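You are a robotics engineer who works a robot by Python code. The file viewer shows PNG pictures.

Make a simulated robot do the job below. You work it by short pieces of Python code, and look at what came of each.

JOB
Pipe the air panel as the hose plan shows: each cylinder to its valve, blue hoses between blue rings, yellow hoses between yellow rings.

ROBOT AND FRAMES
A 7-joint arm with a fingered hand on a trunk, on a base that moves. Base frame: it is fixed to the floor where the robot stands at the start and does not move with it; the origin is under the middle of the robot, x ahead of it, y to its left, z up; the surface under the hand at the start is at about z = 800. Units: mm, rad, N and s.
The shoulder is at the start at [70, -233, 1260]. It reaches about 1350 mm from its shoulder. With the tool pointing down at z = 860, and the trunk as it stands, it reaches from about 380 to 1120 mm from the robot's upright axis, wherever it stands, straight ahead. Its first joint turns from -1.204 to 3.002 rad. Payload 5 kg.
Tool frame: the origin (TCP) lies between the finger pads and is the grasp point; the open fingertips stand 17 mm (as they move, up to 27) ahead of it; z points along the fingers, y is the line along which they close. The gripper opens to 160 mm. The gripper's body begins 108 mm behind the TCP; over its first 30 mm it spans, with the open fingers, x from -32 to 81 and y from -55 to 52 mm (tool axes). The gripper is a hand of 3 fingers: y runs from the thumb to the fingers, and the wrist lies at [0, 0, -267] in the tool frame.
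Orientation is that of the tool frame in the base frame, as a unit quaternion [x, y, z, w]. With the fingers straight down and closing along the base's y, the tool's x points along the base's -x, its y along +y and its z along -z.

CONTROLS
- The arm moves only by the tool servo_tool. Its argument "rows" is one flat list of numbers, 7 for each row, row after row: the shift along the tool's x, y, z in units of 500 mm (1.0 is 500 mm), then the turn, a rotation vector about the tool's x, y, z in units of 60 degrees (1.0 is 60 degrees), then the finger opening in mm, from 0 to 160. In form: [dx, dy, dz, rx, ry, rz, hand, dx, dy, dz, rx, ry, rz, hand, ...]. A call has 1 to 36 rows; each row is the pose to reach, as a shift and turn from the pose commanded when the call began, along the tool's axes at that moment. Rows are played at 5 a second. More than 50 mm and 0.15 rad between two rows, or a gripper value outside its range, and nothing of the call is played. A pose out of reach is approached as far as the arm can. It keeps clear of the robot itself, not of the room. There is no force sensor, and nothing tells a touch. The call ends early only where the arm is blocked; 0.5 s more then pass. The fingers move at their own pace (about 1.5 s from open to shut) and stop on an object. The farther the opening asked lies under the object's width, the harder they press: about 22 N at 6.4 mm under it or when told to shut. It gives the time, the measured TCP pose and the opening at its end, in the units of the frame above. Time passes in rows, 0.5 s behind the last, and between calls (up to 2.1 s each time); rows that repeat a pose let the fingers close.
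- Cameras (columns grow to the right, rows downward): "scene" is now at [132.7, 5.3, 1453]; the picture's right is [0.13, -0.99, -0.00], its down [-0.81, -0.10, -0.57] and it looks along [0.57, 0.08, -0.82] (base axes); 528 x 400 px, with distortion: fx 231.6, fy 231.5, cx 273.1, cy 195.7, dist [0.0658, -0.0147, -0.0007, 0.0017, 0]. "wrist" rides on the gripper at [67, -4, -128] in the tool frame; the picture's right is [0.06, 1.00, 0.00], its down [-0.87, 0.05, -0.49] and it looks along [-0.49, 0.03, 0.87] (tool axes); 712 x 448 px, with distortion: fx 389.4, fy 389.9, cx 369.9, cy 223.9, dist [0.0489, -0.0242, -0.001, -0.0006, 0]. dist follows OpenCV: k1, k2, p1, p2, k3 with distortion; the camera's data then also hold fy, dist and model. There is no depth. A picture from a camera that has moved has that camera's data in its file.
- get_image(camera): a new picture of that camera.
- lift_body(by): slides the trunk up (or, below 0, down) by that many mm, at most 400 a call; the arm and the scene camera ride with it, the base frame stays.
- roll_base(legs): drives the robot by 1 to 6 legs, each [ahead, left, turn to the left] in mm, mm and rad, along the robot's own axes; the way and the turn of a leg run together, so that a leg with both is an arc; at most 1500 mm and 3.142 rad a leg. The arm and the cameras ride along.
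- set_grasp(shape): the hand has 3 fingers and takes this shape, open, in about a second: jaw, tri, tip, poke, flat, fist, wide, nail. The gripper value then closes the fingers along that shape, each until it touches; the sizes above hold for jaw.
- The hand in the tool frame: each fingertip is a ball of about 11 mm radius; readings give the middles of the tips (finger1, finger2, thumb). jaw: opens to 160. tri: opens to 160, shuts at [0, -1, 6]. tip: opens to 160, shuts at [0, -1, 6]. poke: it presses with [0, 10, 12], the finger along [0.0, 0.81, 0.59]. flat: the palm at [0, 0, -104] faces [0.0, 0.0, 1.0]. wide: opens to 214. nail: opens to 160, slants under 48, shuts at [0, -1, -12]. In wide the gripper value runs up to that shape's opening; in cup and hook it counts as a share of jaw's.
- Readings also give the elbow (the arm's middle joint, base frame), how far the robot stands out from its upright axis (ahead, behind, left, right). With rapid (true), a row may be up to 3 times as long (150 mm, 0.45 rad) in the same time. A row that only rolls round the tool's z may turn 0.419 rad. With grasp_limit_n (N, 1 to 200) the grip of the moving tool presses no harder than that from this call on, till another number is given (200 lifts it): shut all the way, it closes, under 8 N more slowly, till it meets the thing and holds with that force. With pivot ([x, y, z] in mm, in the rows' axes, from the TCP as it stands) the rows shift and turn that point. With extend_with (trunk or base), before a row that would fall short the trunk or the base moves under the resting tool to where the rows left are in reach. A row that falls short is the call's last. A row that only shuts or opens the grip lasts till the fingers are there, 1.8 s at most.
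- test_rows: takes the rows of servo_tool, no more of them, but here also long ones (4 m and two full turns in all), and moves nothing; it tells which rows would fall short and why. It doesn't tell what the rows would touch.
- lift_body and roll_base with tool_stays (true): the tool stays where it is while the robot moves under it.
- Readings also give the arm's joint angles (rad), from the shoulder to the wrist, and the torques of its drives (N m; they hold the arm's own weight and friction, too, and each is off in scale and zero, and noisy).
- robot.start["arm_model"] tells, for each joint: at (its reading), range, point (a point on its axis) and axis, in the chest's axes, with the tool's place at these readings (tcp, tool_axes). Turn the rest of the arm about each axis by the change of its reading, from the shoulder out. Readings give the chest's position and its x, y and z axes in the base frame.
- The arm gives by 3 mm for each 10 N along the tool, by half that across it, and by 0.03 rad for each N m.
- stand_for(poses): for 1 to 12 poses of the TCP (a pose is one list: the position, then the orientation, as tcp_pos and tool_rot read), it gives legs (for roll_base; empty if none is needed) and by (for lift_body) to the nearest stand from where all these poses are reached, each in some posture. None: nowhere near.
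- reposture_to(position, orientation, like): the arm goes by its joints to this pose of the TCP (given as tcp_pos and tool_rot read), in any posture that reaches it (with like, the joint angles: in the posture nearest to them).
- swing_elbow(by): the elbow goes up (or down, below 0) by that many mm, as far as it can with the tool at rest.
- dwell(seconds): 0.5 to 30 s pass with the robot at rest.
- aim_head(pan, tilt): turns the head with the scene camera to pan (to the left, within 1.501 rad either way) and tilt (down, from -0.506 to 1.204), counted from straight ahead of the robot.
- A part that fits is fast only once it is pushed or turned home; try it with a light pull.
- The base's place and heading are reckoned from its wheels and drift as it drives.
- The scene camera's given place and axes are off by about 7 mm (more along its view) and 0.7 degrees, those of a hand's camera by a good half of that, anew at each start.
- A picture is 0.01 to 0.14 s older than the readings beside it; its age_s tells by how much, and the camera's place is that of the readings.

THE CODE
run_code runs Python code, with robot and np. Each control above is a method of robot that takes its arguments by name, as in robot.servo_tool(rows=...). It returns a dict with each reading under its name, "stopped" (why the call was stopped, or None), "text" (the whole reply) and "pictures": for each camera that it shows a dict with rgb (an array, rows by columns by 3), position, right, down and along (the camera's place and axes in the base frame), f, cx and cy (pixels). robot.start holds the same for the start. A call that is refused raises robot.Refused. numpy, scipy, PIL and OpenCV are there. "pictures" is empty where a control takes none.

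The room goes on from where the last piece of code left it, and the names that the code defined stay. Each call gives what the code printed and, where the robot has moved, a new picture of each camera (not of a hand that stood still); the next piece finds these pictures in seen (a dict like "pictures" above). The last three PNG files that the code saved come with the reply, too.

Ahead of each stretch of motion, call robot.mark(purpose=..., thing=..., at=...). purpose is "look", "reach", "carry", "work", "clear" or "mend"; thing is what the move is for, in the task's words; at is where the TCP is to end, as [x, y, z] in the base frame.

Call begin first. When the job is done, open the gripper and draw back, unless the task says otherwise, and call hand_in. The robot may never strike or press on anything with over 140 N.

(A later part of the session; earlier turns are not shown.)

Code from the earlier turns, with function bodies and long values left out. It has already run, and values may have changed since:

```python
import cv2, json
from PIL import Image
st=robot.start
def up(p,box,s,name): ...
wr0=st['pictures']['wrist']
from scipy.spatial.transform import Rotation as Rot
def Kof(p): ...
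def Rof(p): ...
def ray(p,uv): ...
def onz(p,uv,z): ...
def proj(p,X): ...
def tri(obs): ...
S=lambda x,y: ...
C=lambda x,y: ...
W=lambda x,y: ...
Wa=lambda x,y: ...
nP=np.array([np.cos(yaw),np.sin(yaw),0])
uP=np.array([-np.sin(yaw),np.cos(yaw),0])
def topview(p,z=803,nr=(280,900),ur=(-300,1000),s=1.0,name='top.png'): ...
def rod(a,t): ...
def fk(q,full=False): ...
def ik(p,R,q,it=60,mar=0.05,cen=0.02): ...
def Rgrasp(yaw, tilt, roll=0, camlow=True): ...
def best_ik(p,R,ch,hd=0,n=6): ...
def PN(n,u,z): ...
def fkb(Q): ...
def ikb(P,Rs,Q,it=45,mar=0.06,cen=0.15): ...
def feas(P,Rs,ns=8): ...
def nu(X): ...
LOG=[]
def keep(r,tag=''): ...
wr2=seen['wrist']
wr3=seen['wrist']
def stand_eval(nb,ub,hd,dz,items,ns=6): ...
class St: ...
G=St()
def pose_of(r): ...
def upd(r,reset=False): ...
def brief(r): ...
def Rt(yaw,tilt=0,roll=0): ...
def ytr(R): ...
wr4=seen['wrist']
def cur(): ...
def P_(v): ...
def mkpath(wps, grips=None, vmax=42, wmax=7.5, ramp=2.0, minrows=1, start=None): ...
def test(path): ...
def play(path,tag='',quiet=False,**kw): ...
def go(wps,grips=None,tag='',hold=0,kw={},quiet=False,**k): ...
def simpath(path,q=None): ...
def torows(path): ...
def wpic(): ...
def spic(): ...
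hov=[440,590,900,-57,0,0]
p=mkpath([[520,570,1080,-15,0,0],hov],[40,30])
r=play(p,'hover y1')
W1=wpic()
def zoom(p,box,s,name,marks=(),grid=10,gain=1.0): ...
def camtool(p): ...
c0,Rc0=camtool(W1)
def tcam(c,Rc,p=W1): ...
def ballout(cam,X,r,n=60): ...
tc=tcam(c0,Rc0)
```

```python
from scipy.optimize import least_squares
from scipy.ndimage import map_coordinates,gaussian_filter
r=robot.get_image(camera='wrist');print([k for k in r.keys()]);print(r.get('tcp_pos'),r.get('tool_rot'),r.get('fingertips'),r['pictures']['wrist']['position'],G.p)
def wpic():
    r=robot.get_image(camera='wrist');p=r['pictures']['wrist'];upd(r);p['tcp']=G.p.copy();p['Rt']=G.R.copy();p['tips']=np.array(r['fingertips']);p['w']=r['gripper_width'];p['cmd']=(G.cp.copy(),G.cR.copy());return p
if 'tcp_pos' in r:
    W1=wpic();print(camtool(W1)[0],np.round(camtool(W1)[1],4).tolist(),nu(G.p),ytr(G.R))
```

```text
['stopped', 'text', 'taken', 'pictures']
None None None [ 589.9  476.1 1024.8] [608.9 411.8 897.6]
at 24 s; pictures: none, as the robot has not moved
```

```python
for nm,p_,tcp,q in [('wr0',wr0,[688.6,-84.5,1177.9],[0.0,1.0,0.001,-0.001]),('wr2',wr2,[688.8,-82.9,1179.1],[0.0,1.0,0.001,-0.001]),('wr3',wr3,[689.0,-83.0,1179.0],[0,1,.001,-.001]),('wr4',wr4,[782.8,306.6,1179.5],[0.002,1.0,0.001,-0.001])]:
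    R=Rot.from_quat(q).as_matrix();print(nm,p_['position'],np.round(p_['along'],4).tolist(),np.round(p_['right'],4).tolist(),R.T@(p_['position']-tcp))
g=lambda p:cv2.cvtColor(p['rgb'][10:150,20:520],cv2.COLOR_RGB2GRAY).astype(np.float32)
print(cv2.phaseCorrelate(g(wr0),g(wr2)),cv2.phaseCorrelate(g(wr2),g(wr3)))
X=PN(714,187,983);print(proj(wr0,X),proj(wr2,X),proj(wr3,X))
print(G.r['text']);print(robot.get_image(camera='wrist')['text'])
```

```text
wr0 [ 623.4  -89.6 1306.3] [0.4897, 0.0328, -0.8712] [-0.0619, 0.9981, 0.0028] [  65.46   -4.84 -128.28]
wr2 [ 621.8  -88.7 1307.1] [0.4904, 0.0317, -0.871] [-0.0608, 0.9982, 0.0022] [  67.26   -5.54 -127.88]
wr3 [ 621.8  -88.8 1307.1] [0.4903, 0.0318, -0.871] [-0.0609, 0.9982, 0.0023] [  67.46   -5.54 -127.98]
wr4 [ 716.6  301.9 1307.5] [0.4884, 0.0312, -0.8721] [-0.0597, 0.9982, 0.0022] [  66.44   -4.71 -127.88]
((-0.9786788508826589, 1.4968867897474922), 0.9887661783430312) ((-0.04642034923872984, 0.011966620722915877), 0.9850524691475763)
[397.  155.3] [396.11 156.41] [396.17 156.42]
t: 24.1
tcp_pos: [608.9, 411.8, 897.6]
tool_rot: [0.617, 0.787, -0.001, 0.002]
gripper_width: 29.0
shape: tip
fingertips: [[14.9, 25.4, 6.5], [-14.5, 24.9, 5.4], [-0.2, -26.8, 5.1]]
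joint angles: [1.395, 0.274, -2.044, 1.99, -1.161, -0.367, 3.007]
joint torques: [44.35, 2.0, 15.84, -0.15, 0.35, 0.21, -0.21]
elbow: [706.0, 39.1, 1430.3]
joints allow a turn about the tool's z of: [0.0, -6.109]
trunk travel left (down, up): [-929.0, 11.0]
robot x, y, heading: [94.8, 394.3, -0.001]
stands out: [701.0, 280.0, 280.0, 441.0]
chest position: [101.8, 387.9, 1543.3]
chest axes: [[1.0, -0.0025, -0.0044], [0.0025, 1.0, 0.0021], [0.0044, -0.0021, 1.0]]
head pan, tilt: [-0.419, 0.979]
taken
at 24 s; pictures: none, as the robot has not moved
```

```python
CN=np.array([66.6,-4.4,-127.9]);RN=Rot.from_matrix(np.array([[0.062,-0.8686,-0.4915],[0.998,0.0545,0.0305],[0.0003,-0.4924,0.8703]])).as_matrix()
CAL=np.zeros(6)  # true mount = nominal + (shift in tool axes, turn in tool axes)
def mount(cal=None):
    cal=CAL if cal is None else cal
    return CN+cal[:3],Rot.from_rotvec(cal[3:6]).as_matrix()@RN
def toolpose(p):
    Rr=Rot.from_matrix(Rof(p)).as_matrix()@RN.T;return p['position']-Rr@CN,Rr
def ccam(p,cal=None):
    t,Rr=toolpose(p);c,Rc=mount(cal);d=tcam(t+Rr@c,Rr@Rc,p);d['rgb']=p['rgb'];return d
def hcam(p=None,cal=None):
    d=tcam(*mount(cal))
    if p is not None:d['rgb']=p['rgb']
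    return d
def wpic():
    p=robot.get_image(camera='wrist')['pictures']['wrist'];p['tips']=np.array(G.r['fingertips']);p['w']=G.r['gripper_width'];p['cmd']=(G.cp.copy(),G.cR.copy());p['read']=(G.p.copy(),G.R.copy());return p
wr2['tips']=np.array([[14.7,26.9,5.8],[-14.8,25.7,5.2],[0.1,-28.1,5.4]]);wr3['tips']=np.array([[15.1,23.8,-11.8],[-15.3,24.6,-12.1],[0.2,-29.6,-11.7]]);wr4['tips']=np.array([[15.2,24.5,-11.2],[-14.9,24.4,-10.6],[-0.4,-25.6,-12.3]])
def ball_edges(p,i,a0,a1):
    c=proj(hcam(),p['tips'][i])+[0,8];gr=p['rgb'].astype(float).mean(2);out=[]
    for a in np.radians(np.arange(a0,a1,8)):
        rs=np.arange(18,50,.25);xy=c+np.outer(rs,[np.cos(a),np.sin(a)]);v=map_coordinates(gr,[xy[:,1],xy[:,0]],order=1)
        dv=np.gradient(gaussian_filter(np.log(v+10),2));k=dv.argmax()
        k0=np.argmax(dv>.6*dv.max())
        while k0+1<len(dv) and dv[k0+1]>dv[k0]:k0+=1
        out.append(xy[k0])
    return np.array(out)
BE=[]
for p_,rg in [(W1,[(135,260),(140,250),(-80,40)]),(wr2,[(135,260),(140,250),(-80,40)]),(wr4,[(100,200),(100,190),(-10,85)]),(wr3,[(100,200),(100,190),(-10,85)]),(wr0,[(170,250),(160,260),(-80,10)])]:
    for i in range(3):BE.append((p_,i,ball_edges(p_,i,*rg[i])))
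def ball_res(cal,rad):
    cam=hcam(None,cal);res=[]
    for p_,i,E in BE:
        X=p_['tips'][i].copy();X[0]=[15,-15,0][i]
        for uv in E:
            o,d=ray(cam,uv);res.append(np.linalg.norm(np.cross(X-o,d))-rad[int(i==2)])
    return np.array(res)
s=least_squares(lambda x:np.r_[ball_res(np.r_[x[:3],0,0,0],x[3:5])/.5,x[:3]/3],[0,0,0,11,11],loss='soft_l1');print(s.x,np.std(s.fun))
CAL=np.r_[s.x[:3],0,0,0];RB=s.x[3:5]
zoom(W1,(260,140,480,290),6,'a.png',[ballout(hcam(),X,RB[int(i==2)]) for i,X in enumerate(W1['tips'])]+[e for b in BE[:3] for e in b[2]],gain=1.5);
```

```text
[ 4.36  1.25 -1.89 10.16 11.45] 1.34142103932887
at 24 s; pictures: a.png
```

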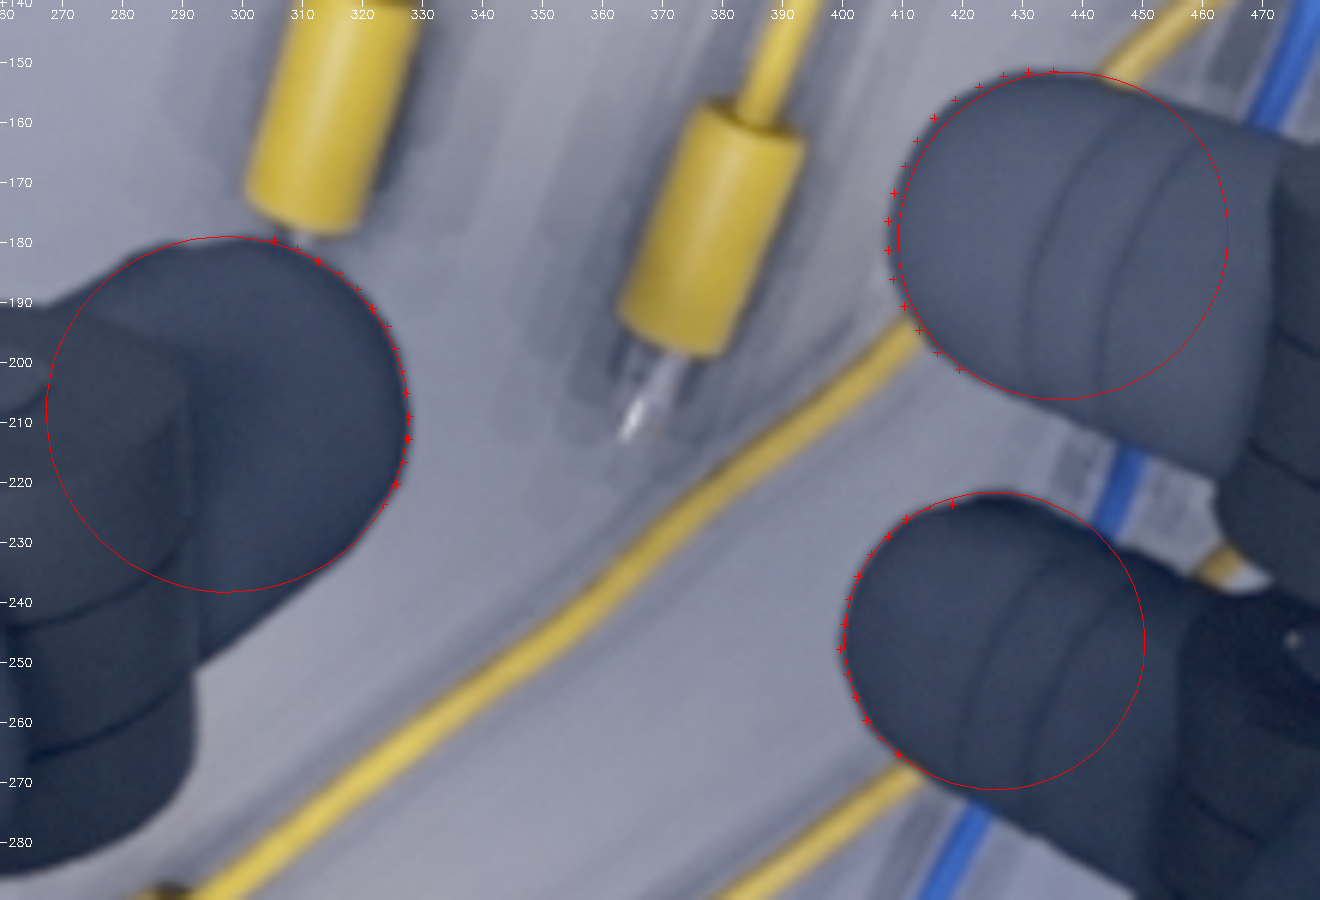

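```python
PR,PL=5.5,24.0
def chroma(rgb,col):
    a=rgb.astype(float);m=(a[...,0]+a[...,1])/2-a[...,2] if col=='y' else a[...,2]-a[...,0]
    return m/(a.max(2)+60)*200
def dirv(yaw,pit,e1=None,e2=None,e3=None):
    y,p=np.radians(yaw),np.radians(pit)
    if e1 is None:e1,e2,e3=nP,uP,np.array([0,0,1.])
    return np.cos(p)*(np.cos(y)*e1+np.sin(y)*e2)+np.sin(p)*e3
def sil(cam,c,a,r=None,L=None,ns=12,na=9):
    # outline points (3D) of the sleeve: two sides, front arc, rear arc
    r=PR if r is None else r;L=PL if L is None else L
    v=cam['position']-c;ax=v@a;w=v-ax*a;D=np.linalg.norm(w);w/=D;s=np.cross(a,w);al=np.arccos(min(r/D,1))
    pt=lambda t,th:c+np.outer(t,a)+r*(np.outer(np.cos(th),w)+np.outer(np.sin(th),s))
    t=np.linspace(-L/2+1.5,L/2-1.5,ns);o=np.ones(ns);oa=np.ones(na)
    near=np.linspace(-al,al,na+4)[2:-2];far=np.linspace(al,2*np.pi-al,na+4)[2:-2]
    return [pt(t,al*o),pt(t,-al*o),pt(oa*L/2,near if ax<L/2 else far),pt(-oa*L/2,near if ax>-L/2 else far)]
def outline(cam,c,a,r=None,L=None):
    S_=[proj(cam,x) for x in sil(cam,c,a,r,L)];cen=proj(cam,c);P=[];Nn=[]
    for q in S_:
        t=np.gradient(q,axis=0);n=np.c_[t[:,1],-t[:,0]];n/=np.linalg.norm(n,axis=1)[:,None]+1e-9
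        n*=np.sign(((q-cen)*n).sum(1))[:,None];P.append(q);Nn.append(n)
    return np.vstack(P),np.vstack(Nn)
def find_edges(M,P,Nn,w,occ=None):
    rs=np.arange(-w,w+.01,.2);xy=P[:,None]+rs[None,:,None]*Nn[:,None]
    v=map_coordinates(M,[xy[...,1],xy[...,0]],order=1,mode='nearest');dv=-np.gradient(gaussian_filter(v,(0,3)),axis=1)*5
    k=(dv*np.exp(-(rs/w)**2*.5)).argmax(1);i=np.arange(len(P));E=xy[i,k];ok=(dv[i,k]>8)&(k>1)&(k<len(rs)-2)
    if occ is not None: ok&=~occ(E)
    return E,ok
def finger_occ(p,mar=1.5):
    cam=hcam();cs=[proj(cam,X) for X in p['tips']];rs=[RB[int(i==2)]*389.5/((X-cam['position'])@cam['along'])+mar for i,X in enumerate(p['tips'])]
    return lambda E:np.any([np.linalg.norm(E-c,axis=1)<r for c,r in zip(cs,rs)],axis=0)
def fit_plug(cams,col,model,x0,prior=None,occs=None,ws=(7,4,2.5,2),useRear=True):
    Ms=[chroma(c['rgb'],col) for c in cams];x=np.array(x0,float)
    for w in ws:
        D=[]
        for j,(cam,M) in enumerate(zip(cams,Ms)):
            P,Nn=outline(cam,*model(x));E,ok=find_edges(M,P,Nn,w,None if occs is None else occs[j])
            ok[-7:-2]=False
            if not useRear: ok[-9:]=False
            D.append((E,Nn,ok))
        def res(x):
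            o=[((outline(cam,*model(x))[0]-E)*Nn).sum(1)[ok]/.4 for cam,(E,Nn,ok) in zip(cams,D)]
            return np.concatenate(o+([prior(x)] if prior else []))
        s=least_squares(res,x,loss='soft_l1');x=s.x
    G.fit=s;G.edges=D
    return x
def plugmarks(cam,c,a,r=None,L=None,tip=12):
    L_=PL if L is None else L
    return [proj(cam,q) for q in sil(cam,c,a,r,L)]+[proj(cam,c+a*(L_/2+tip))]
ZT=800
cW=ccam(W1);c4=ccam(wr4);ims=[]
for nm,uvr,uvf,uv4 in [('b1b',(640,160),(607,189),(477,61)),('b1a',(682,194),(649,222),(465,93))]:
    a_=onz(cW,uvr,805);b_=onz(cW,uvf,805);c=nu((a_+b_)/2);d=nu(b_-a_)
    print(nm,c,nu(tri([(cW,(np.array(uvr)+uvf)/2),(c4,uv4)])[0]),tri([(cW,(np.array(uvr)+uvf)/2),(c4,uv4)])[1])
    md=lambda x:(PN(*x[:3]),dirv(x[3],0),x[4],x[5])
    x=fit_plug([cW,c4],'b',md,[*c,np.degrees(np.arctan2(d[1],d[0])),5.5,24]);print(x,np.std(G.fit.fun))
for nm,uvr,uvf in [('y1b',(320,136),(310,175)),('y1a',(385,159),(371,195)),('y2b',(291,293),(267,311)),('y2a',(344,315),(319,330))]:
    a_=onz(cW,uvr,805);b_=onz(cW,uvf,805);c=nu((a_+b_)/2);d=nu(b_-a_)
    md=lambda x:(PN(x[0],x[1],805.5),dirv(x[2],0),x[3],x[4])
    x=fit_plug([cW],'y',md,[*c[:2],np.degrees(np.arctan2(d[1],d[0])),5.5,24]);print(nm,x,np.std(G.fit.fun))
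    ims+=plugmarks(cW,*md(x))
zoom(W1,(245,120,410,350),5,'a.png',ims);
```

```text
b1b [576.52 664.66 805.  ] [579.52 664.68 800.92] [np.float64(0.5655430015375833), np.float64(0.5655430015377498)]
[577.89 664.95 803.19 -87.38   5.82  23.92] 1.002828468284356
b1a [616.67 666.28 805.  ] [616.39 667.12 805.62] [np.float64(0.6836963319301146), np.float64(0.6836963319302504)]
[618.15 666.43 803.39 -87.05   5.75  23.84] 0.983417937547689
y1b [420.81 563.62 -73.06   6.09  22.81] 0.30291620697494304
y1a [459.01 575.34 -72.86   6.1   22.91] 0.2611639732853015
y2b [ 460.04  452.64 -101.66    5.97   21.63] 0.2679787652780747
y2a [ 502.76  459.25 -106.34    5.87   22.45] 0.2808709635053782
at 24 s; pictures: a.png
```

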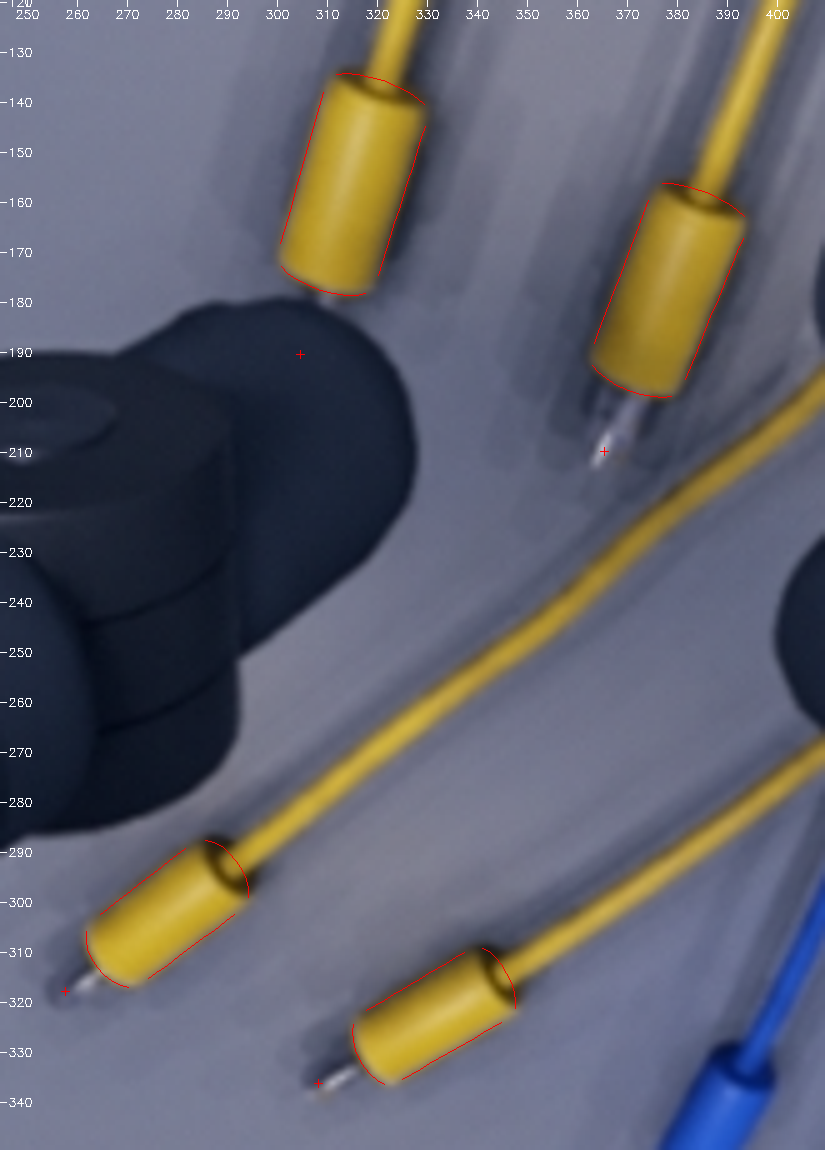

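```python
PR,PL,PTIP=6.0,23.5,14.0
UP=np.array([0,0,1.])
def grasp_pose(c,yaw,psi=13,tau=4,sf=11.5,zt=797.5,rho=0):
    # c: sleeve centre (n,u); returns [n,u,z,yaw,tilt,roll] with the lowest fingertip on the table
    a=dirv(yaw,0);m=np.cross(UP,a)
    R=rod(a,np.radians(rho))@rod(m,-np.radians(tau))@Rt(yaw+psi)
    dy=(30.5-15*np.sin(np.radians(psi)))/np.cos(np.radians(psi))
    f2=np.array([-15,-.85+dy/2,5.6]);th=np.array([0,-.85-dy/2,5.3]);f1=np.array([15,-.85+dy/2,5.6])
    F,T,F1=R@f2,R@th,R@f1
    lat=(F@m-15.3+T@m+16.4)/2
    p=PN(c[0],c[1],0)+a*(PL/2-sf-F@a)-m*lat
    p[2]=zt+max(10.5-F[2],10.5-F1[2],11.5-T[2])
    y=ytr(R);y[0]+=360*np.round((yaw+psi-y[0])/360)
    return np.r_[nu(p),y]
def table_plug(p,col,c0,yaw0,z=None,name='a.png',freez=False):
    cam=ccam(p);z=ZT+6 if z is None else z
    md=lambda x:(PN(x[0],x[1],x[3]),dirv(x[2],x[4]))
    x=fit_plug([cam],col,md,[*c0,yaw0,z,0],lambda x:np.array([(x[3]-z)/(5 if freez else .3),x[4]/(5 if freez else .5)]),[finger_occ(p)])
    if name:
        q=proj(cam,md(x)[0]);zoom(p,(q[0]-80,q[1]-60,q[0]+80,q[1]+60),6,name,plugmarks(cam,*md(x),tip=PTIP)+list(G.edges[0][0][G.edges[0][2]]))
    print('plug',x,'rms',round(np.std(G.fit.fun),2),'n',G.edges[0][2].sum());return x
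ZT=797.5
x=table_plug(W1,'y',(420.8,563.6),-73,name=None)
gp=grasp_pose(x[:2],x[2]);print(gp)
robot.mark(purpose='reach',thing='yellow hose for FORM, first plug',at=list(P_(gp)))
p=mkpath([gp+[0,0,22,0,0,0]],[22]);test(p);simpath(p)
r=play(np.vstack([p,p[-1:]]),'low hover');W2=wpic()
print('cam tool',nu(toolpose(W2)[0]),ytr(toolpose(W2)[1]))
x2=table_plug(W2,'y',x[:2],x[2])
md=lambda x:(PN(*x[:3]),dirv(x[3],0),x[4],x[5])
print(fit_plug([ccam(W1),ccam(W2)],'y',md,[*x[:2],803.5,x[2],6,23.5],occs=[finger_occ(W1),finger_occ(W2)]))
print(fit_plug([ccam(W1),ccam(W2)],'y',md,[460,452.6,803.5,-101,6,23.5],occs=[finger_occ(W1),finger_occ(W2)]))
```

```text
plug [420.96 562.94 -73.08 803.52  -0.05] rms 0.41 n 37
[416.19 573.81 814.81 -60.11   3.9   -0.9 ]
every row is in reach
fingertips at the last pose, as now bent (base frame): [[604.0, 424.0, 829.0], [609.0, 394.0, 831.0], [555.0, 399.0, 831.0]]
  ok [ 1.08  0.32 -1.79  1.89 -1.43 -0.55  2.98] elbow [ 601.32  226.67 1280.69]
t 25.5 nuz [414.58 572.8  835.8 ] ytr [-60.04   4.22  -0.97] w 20.6 tips [[14.2, 21.5, 7.1], [-14.3, 22.3, 6.8], [-0.4, -23.0, 5.1]] stopped None
   q [1.152, 0.295, -1.878, 1.909, -1.381, -0.517, 3.026] tau [39.48, 1.8, 14.82, 1.28, 0.1, 0.49, -0.35] elbow [ 614.81  243.22 1306.1 ] trunk [-929.0, 11.0]
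   err nuz [-1.6  -1.   -1.01] ang [ 0.07  0.33 -0.07]
cam tool [415.53 572.97 836.38] [-60.14   4.06  -0.97]
plug [420.44 563.21 -73.   803.56  -0.14] rms 0.45 n 37
[421.26 561.79 800.77 -73.07   6.25  23.32]
[ 459.95  451.9   805.19 -101.91    5.93   22.03]
at 25 s; pictures: scene, wrist, a.png
```

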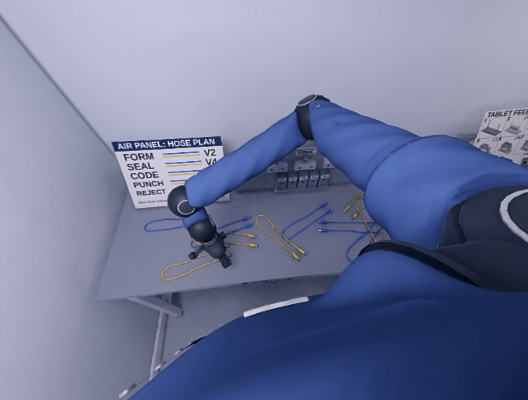

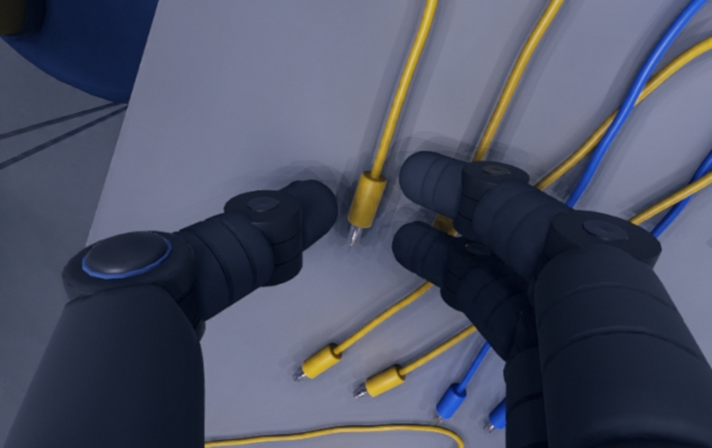

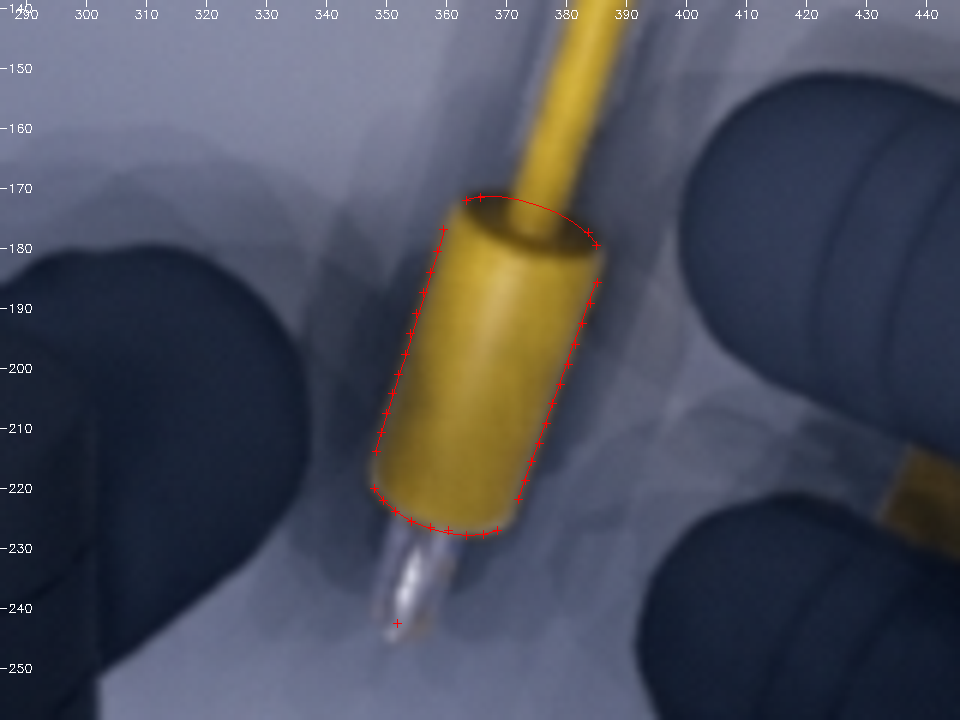

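```python
def tp(p):
    t,R=toolpose(p);y=ytr(R);y[0]+=360*np.round((G.ytr[0]-y[0])/360);return np.r_[nu(t),y]
gp=grasp_pose(x2[:2],x2[2]);print(gp)
tgt=gp+[0.5,0.5,-1.5,0,0,0]
r=go([tgt],[20],'down',vmax=10,hold=1);W3=wpic();print('cam tool',tp(W3))
x3=table_plug(W3,'y',x2[:2],x2[2])
print(fit_plug([ccam(W1),ccam(W2),ccam(W3)],'y',md,[*x[:2],803.5,x[2],6,23.5],occs=[finger_occ(W1),finger_occ(W2),finger_occ(W3)]))
```

```text
[415.64 574.07 814.81 -60.03   3.9   -0.9 ]
t 27.2 nuz [417.59 574.81 819.7 ] ytr [-60.11   3.59  -0.74] w 19.8 tips [[14.6, 20.2, 5.0], [-14.9, 20.3, 7.0], [0.2, -21.8, 5.6]] stopped None
   q [1.183, 0.279, -1.953, 1.883, -1.285, -0.504, 3.002] tau [32.15, 0.26, 9.27, -2.0, 0.93, 0.66, -0.43] elbow [ 622.77  253.19 1320.1 ] trunk [-929.0, 11.0]
   err nuz [1.45 0.24 6.39] ang [-0.08 -0.31  0.16]
cam tool [418.34 574.06 819.53 -60.09   3.55  -0.66]
plug [421.2  561.48 -73.   803.45  -0.09] rms 0.36 n 37
[420.98 562.34 802.7  -73.05   6.13  23.05]
at 27 s; pictures: scene, wrist, a.png
```

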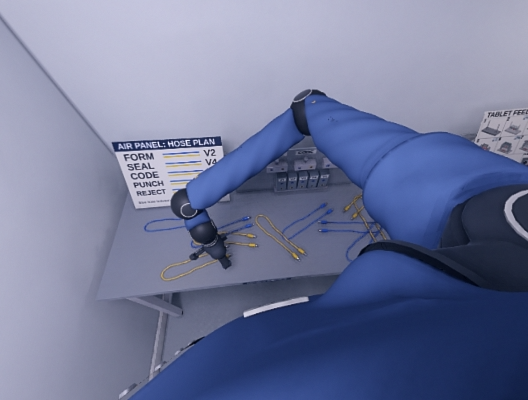

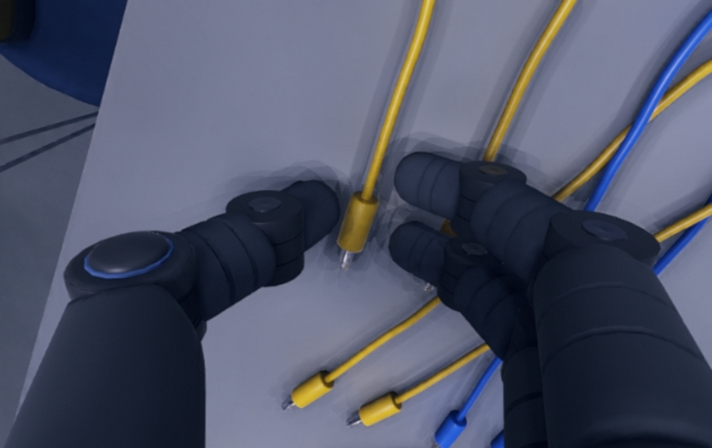

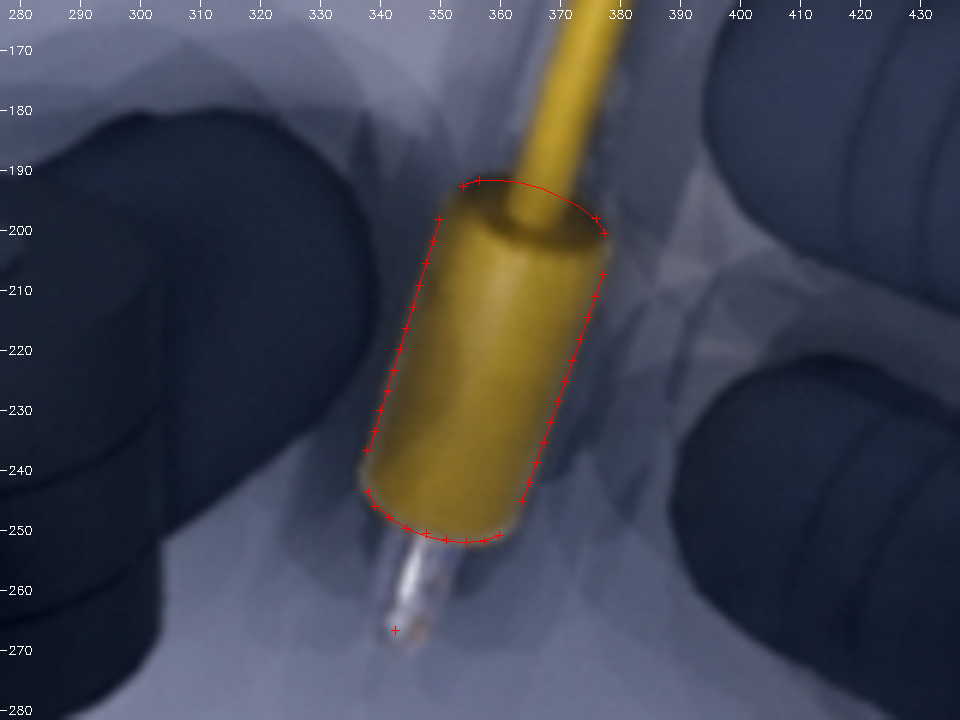

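```python
def jac(r):
    q=np.array(r['joint angles']);Rc=np.array(r['chest axes']).T;pp,RR,ps,axs=fk(q,True)
    return np.c_[(np.cross(axs,pp-ps)/1000)@Rc.T,axs@Rc.T]
ra,rb=LOG[-2][1],LOG[-1][1];J=jac(rb);dt=np.array(rb['joint torques'])-np.array(ra['joint torques']);print(J,dt)
print('F',nu(-np.linalg.lstsq(J[:,:3],dt,rcond=None)[0]))
for W_,nm in((W2,'a.png'),(W3,'b.png')):
    cam=ccam(W_);zoom(W_,(300,110,540,310),5,nm,plugmarks(cam,PN(459.3,574.7,803.5),dirv(-72.9,0),tip=15)+[proj(cam,[PN(459.3,574.7,803.5)+dirv(-72.9,0)*t for t in(-12,-40)])],gain=2)
```

```text
[[ 0.72 -0.    0.42 -0.   -1.    0.  ]
 [ 0.23 -0.66 -0.09 -0.38  0.   -0.93]
 [ 0.29  0.49  0.34  0.89 -0.28 -0.36]
 [-0.48  0.15  0.2   0.45  0.36  0.82]
 [-0.02  0.33 -0.02  0.88  0.01 -0.48]
 [-0.27 -0.01 -0.   -0.05  1.   -0.07]
 [ 0.   -0.    0.    0.   -0.07 -1.  ]] [-7.33 -1.54 -5.55 -3.28  0.83  0.17 -0.08]
F [ 1.33 -3.08 18.54]
at 27 s; pictures: a.png, b.png
```

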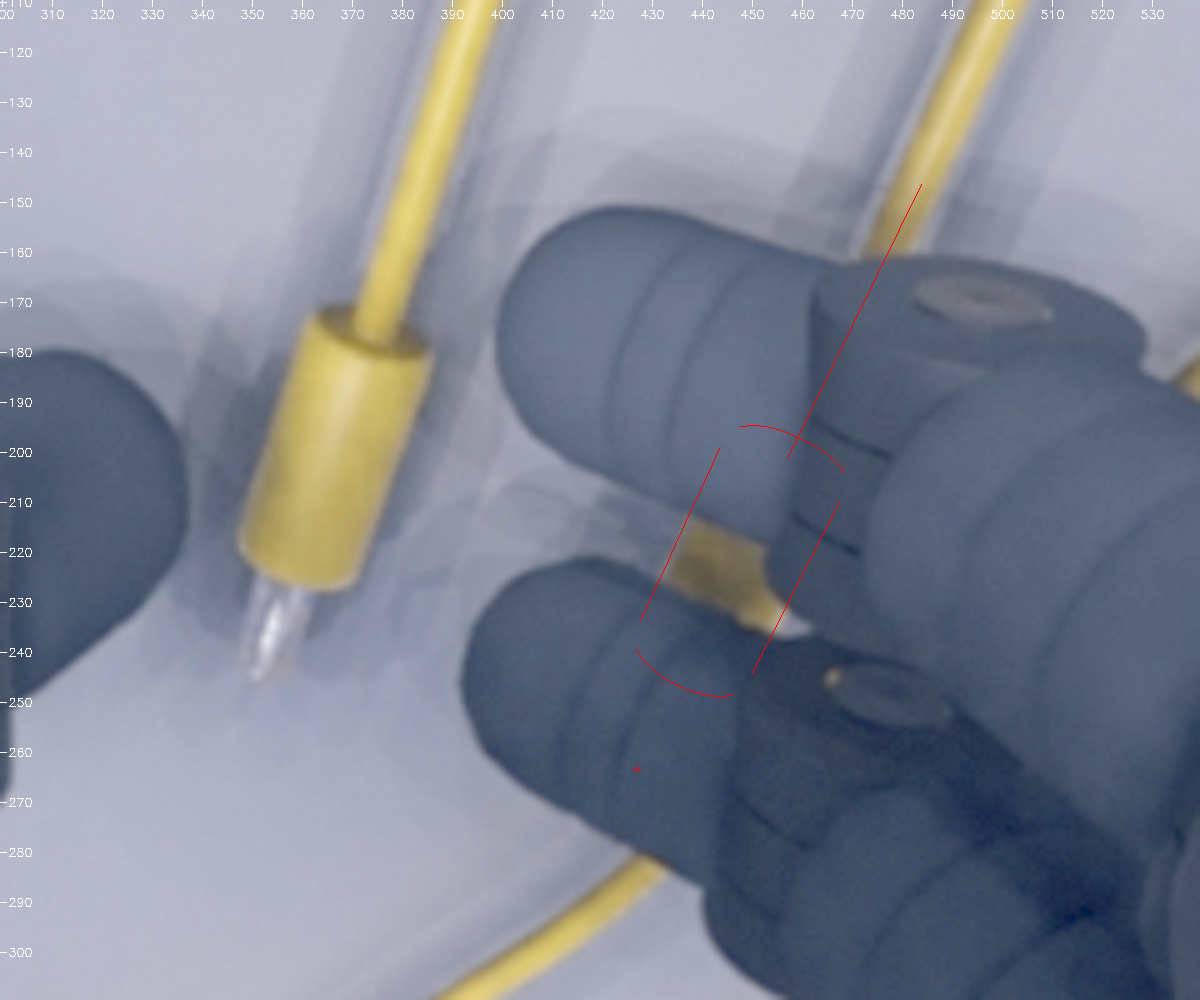

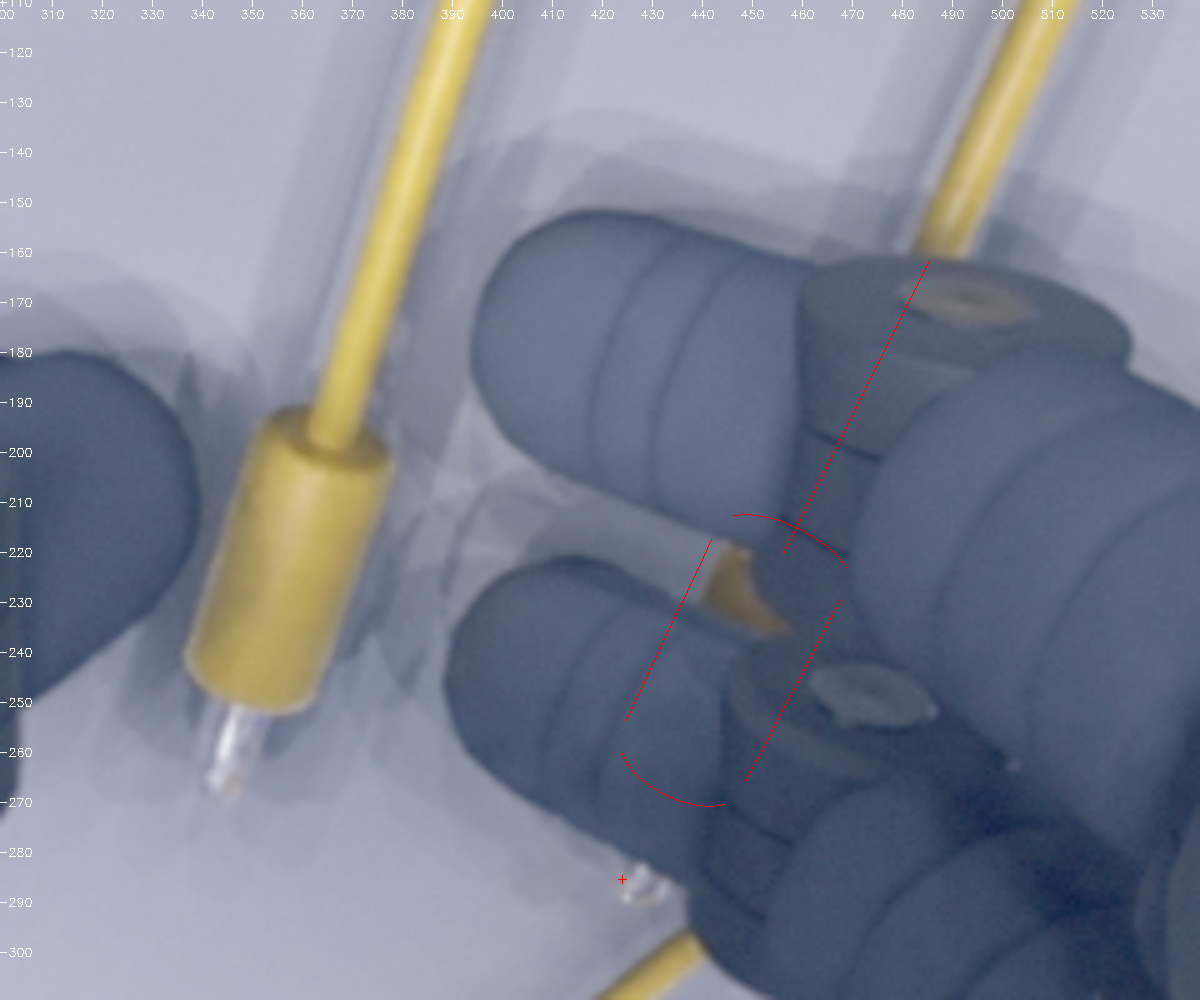

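```python
def force(rb,ra):
    J=jac(rb);dt=np.array(rb['joint torques'])-np.array(ra['joint torques']);return nu(-np.linalg.lstsq(J[:,:3],dt,rcond=None)[0])
rfree=ra
tgt=gp+[-0.5,0,0.7,0,0,0]
r=go([tgt],[12],'close12',hold=1);W4=wpic();print('cam tool',tp(W4),'F',force(r,rfree))
x4=table_plug(W4,'y',x3[:2],x3[2])
```

```text
t 28.2 nuz [416.19 573.68 818.2 ] ytr [-60.03   3.99  -0.86] w 9.6 tips [[15.1, 11.2, 4.1], [-14.8, 9.4, 2.8], [0.2, -7.2, 0.7]] stopped None
   q [1.182, 0.274, -1.957, 1.881, -1.29, -0.504, 3.007] tau [36.3, 0.96, 12.57, -0.18, 0.53, 0.6, -0.38] elbow [ 618.21  259.01 1316.6 ] trunk [-929.0, 11.0]
   err nuz [ 1.04 -0.39  2.69] ang [-0.    0.09  0.03]
cam tool [417.11 575.86 817.2  -59.96   3.76  -0.67] F [ 0.62 -1.61  8.15]
plug [422.48 564.12 -74.93 803.54   0.06] rms 0.38 n 12
at 29 s; pictures: scene, wrist, a.png
```

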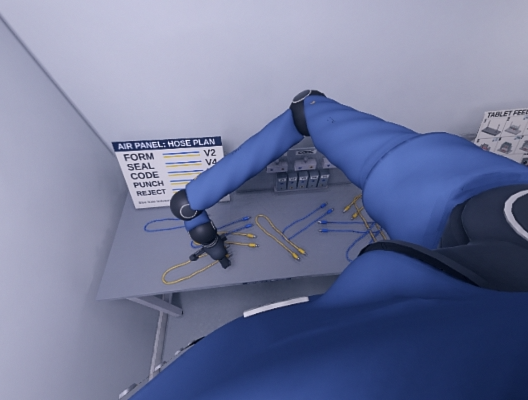

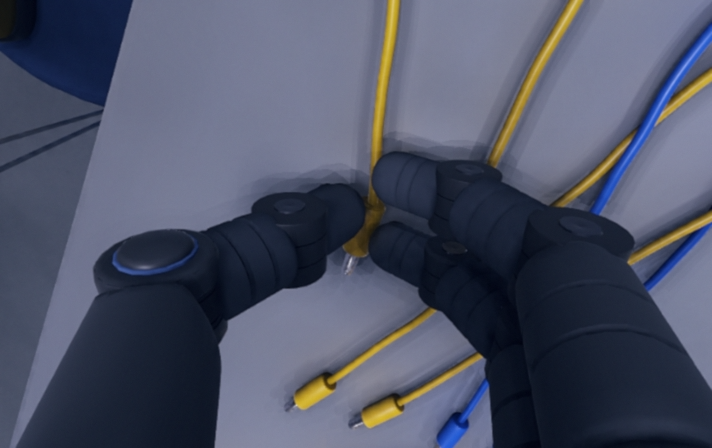

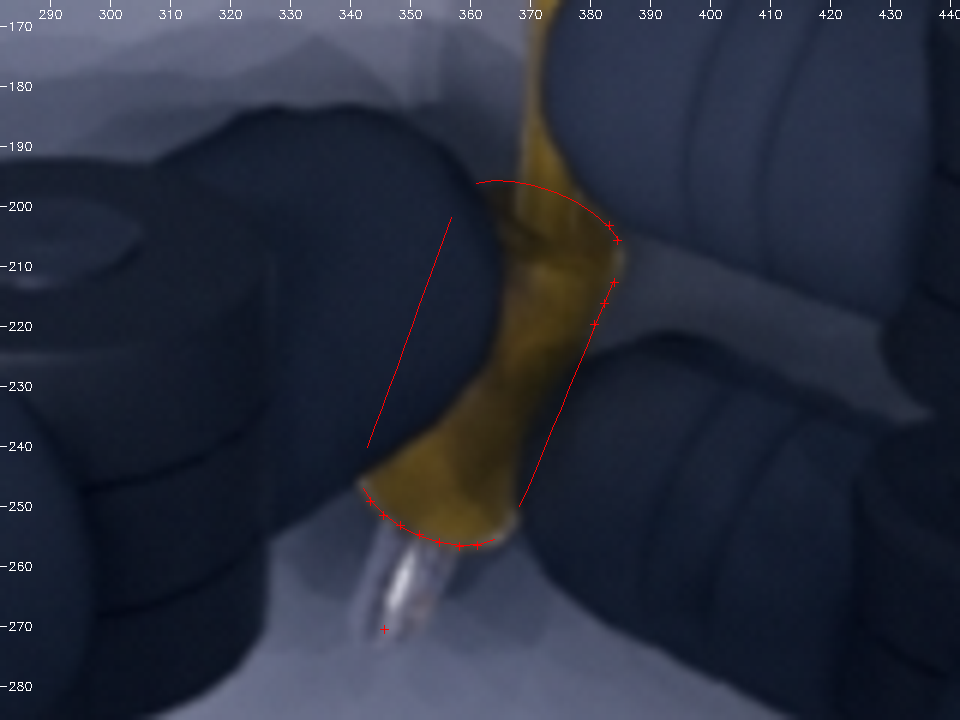

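```python
gp=grasp_pose(x4[:2],-74);print(gp)
robot.mark(purpose='mend',thing='yellow hose for FORM, first plug: seat the fingers beside the sleeve',at=list(P_(gp)))
def show(r,W_=None):
    print('cmd z %.1f'%G.cp[2],'read',nu(G.p),'cam',tp(W_) if W_ else '','w',r['gripper_width'],r['fingertips'],'F',force(r,rfree))
t_=gp.copy();t_[2]=823
r=go([t_],[17],'up',hold=1,quiet=True);Wt=wpic();show(r,Wt);W5=Wt
for z in (820,818,816):
    t_[2]=z;r=go([t_],[17],'feel',quiet=True);Wt=wpic();show(r,Wt)
    if force(r,rfree)[2]>5:break
W6=Wt;x6=table_plug(W6,'y',x4[:2],x4[2])
```

```text
[417.87 575.07 814.81 -61.03   3.9   -0.9 ]
cmd z 823.0 read [417.88 574.9  823.6 ] cam [420.32 574.37 823.23 -60.99   3.63  -0.76] w 14.9 [[15.6, 19.1, 6.7], [-14.5, 19.2, 6.1], [0.5, -19.2, 4.9]] F [ 1.11 -1.38 -1.96]
cmd z 820.0 read [418.24 573.55 819.6 ] cam [418.77 574.8  820.78 -61.11   3.6   -0.83] w 15.5 [[15.2, 18.3, 6.1], [-14.5, 19.2, 6.1], [0.5, -19.2, 4.9]] F [ 1.06 -0.9   0.83]
cmd z 818.0 read [418.53 573.65 819.7 ] cam [419.41 574.17 820.4  -61.04   3.53  -0.73] w 16.3 [[15.2, 18.3, 6.1], [-14.5, 19.2, 6.1], [0.5, -19.2, 4.9]] F [ 1.54 -2.16  5.14]
plug [425.01 561.21 -70.39 803.49  -0.11] rms 0.37 n 37
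at 31 s; pictures: scene, wrist, a.png
```

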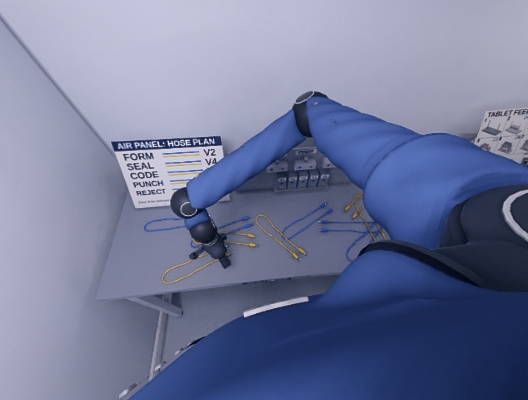

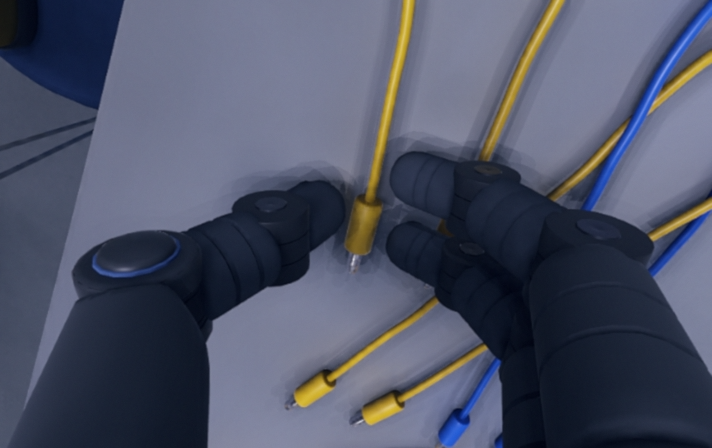

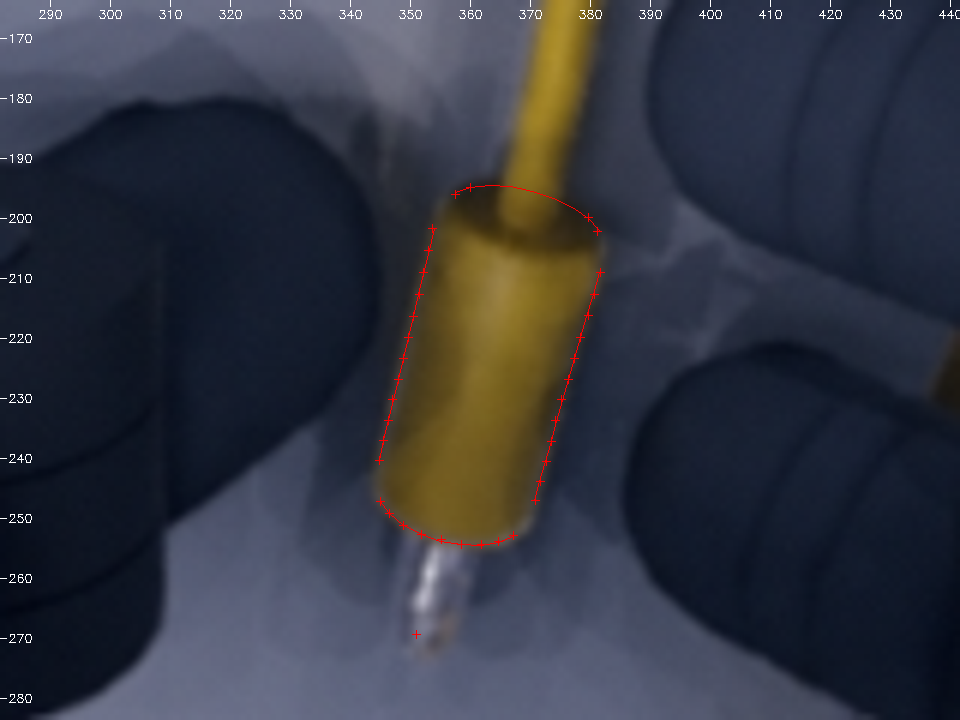

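```python
for W_,nm in((W4,'a.png'),(W6,'b.png')):
    zoom(W_,(250,130,490,310),5,nm,[ballout(hcam(),X,RB[int(i==2)]) for i,X in enumerate(W_['tips'])],gain=2)
    print(W_['age_s'])
print(LOG[-5][1]['text'])
```

```text
0.022
0.036
t: 27.2
tcp_pos: [583.4, 405.5, 819.7]
tool_rot: [0.638, 0.77, -0.025, 0.02]
gripper_width: 19.8
shape: tip
fingertips: [[14.6, 20.2, 5.0], [-14.9, 20.3, 7.0], [0.2, -21.8, 5.6]]
joint angles: [1.183, 0.279, -1.953, 1.883, -1.285, -0.504, 3.002]
joint torques: [32.15, 0.26, 9.27, -2.0, 0.93, 0.66, -0.43]
elbow: [671.4, 34.3, 1320.1]
joints allow a turn about the tool's z of: [0.0, -6.109]
trunk travel left (down, up): [-929.0, 11.0]
robot x, y, heading: [94.8, 394.3, -0.001]
stands out: [667.0, 280.0, 280.0, 440.0]
chest position: [101.4, 388.3, 1538.4]
chest axes: [[1.0, -0.0024, -0.0036], [0.0024, 1.0, 0.0024], [0.0035, -0.0024, 1.0]]
head pan, tilt: [-0.419, 0.979]
at 31 s; pictures: a.png, b.png
```

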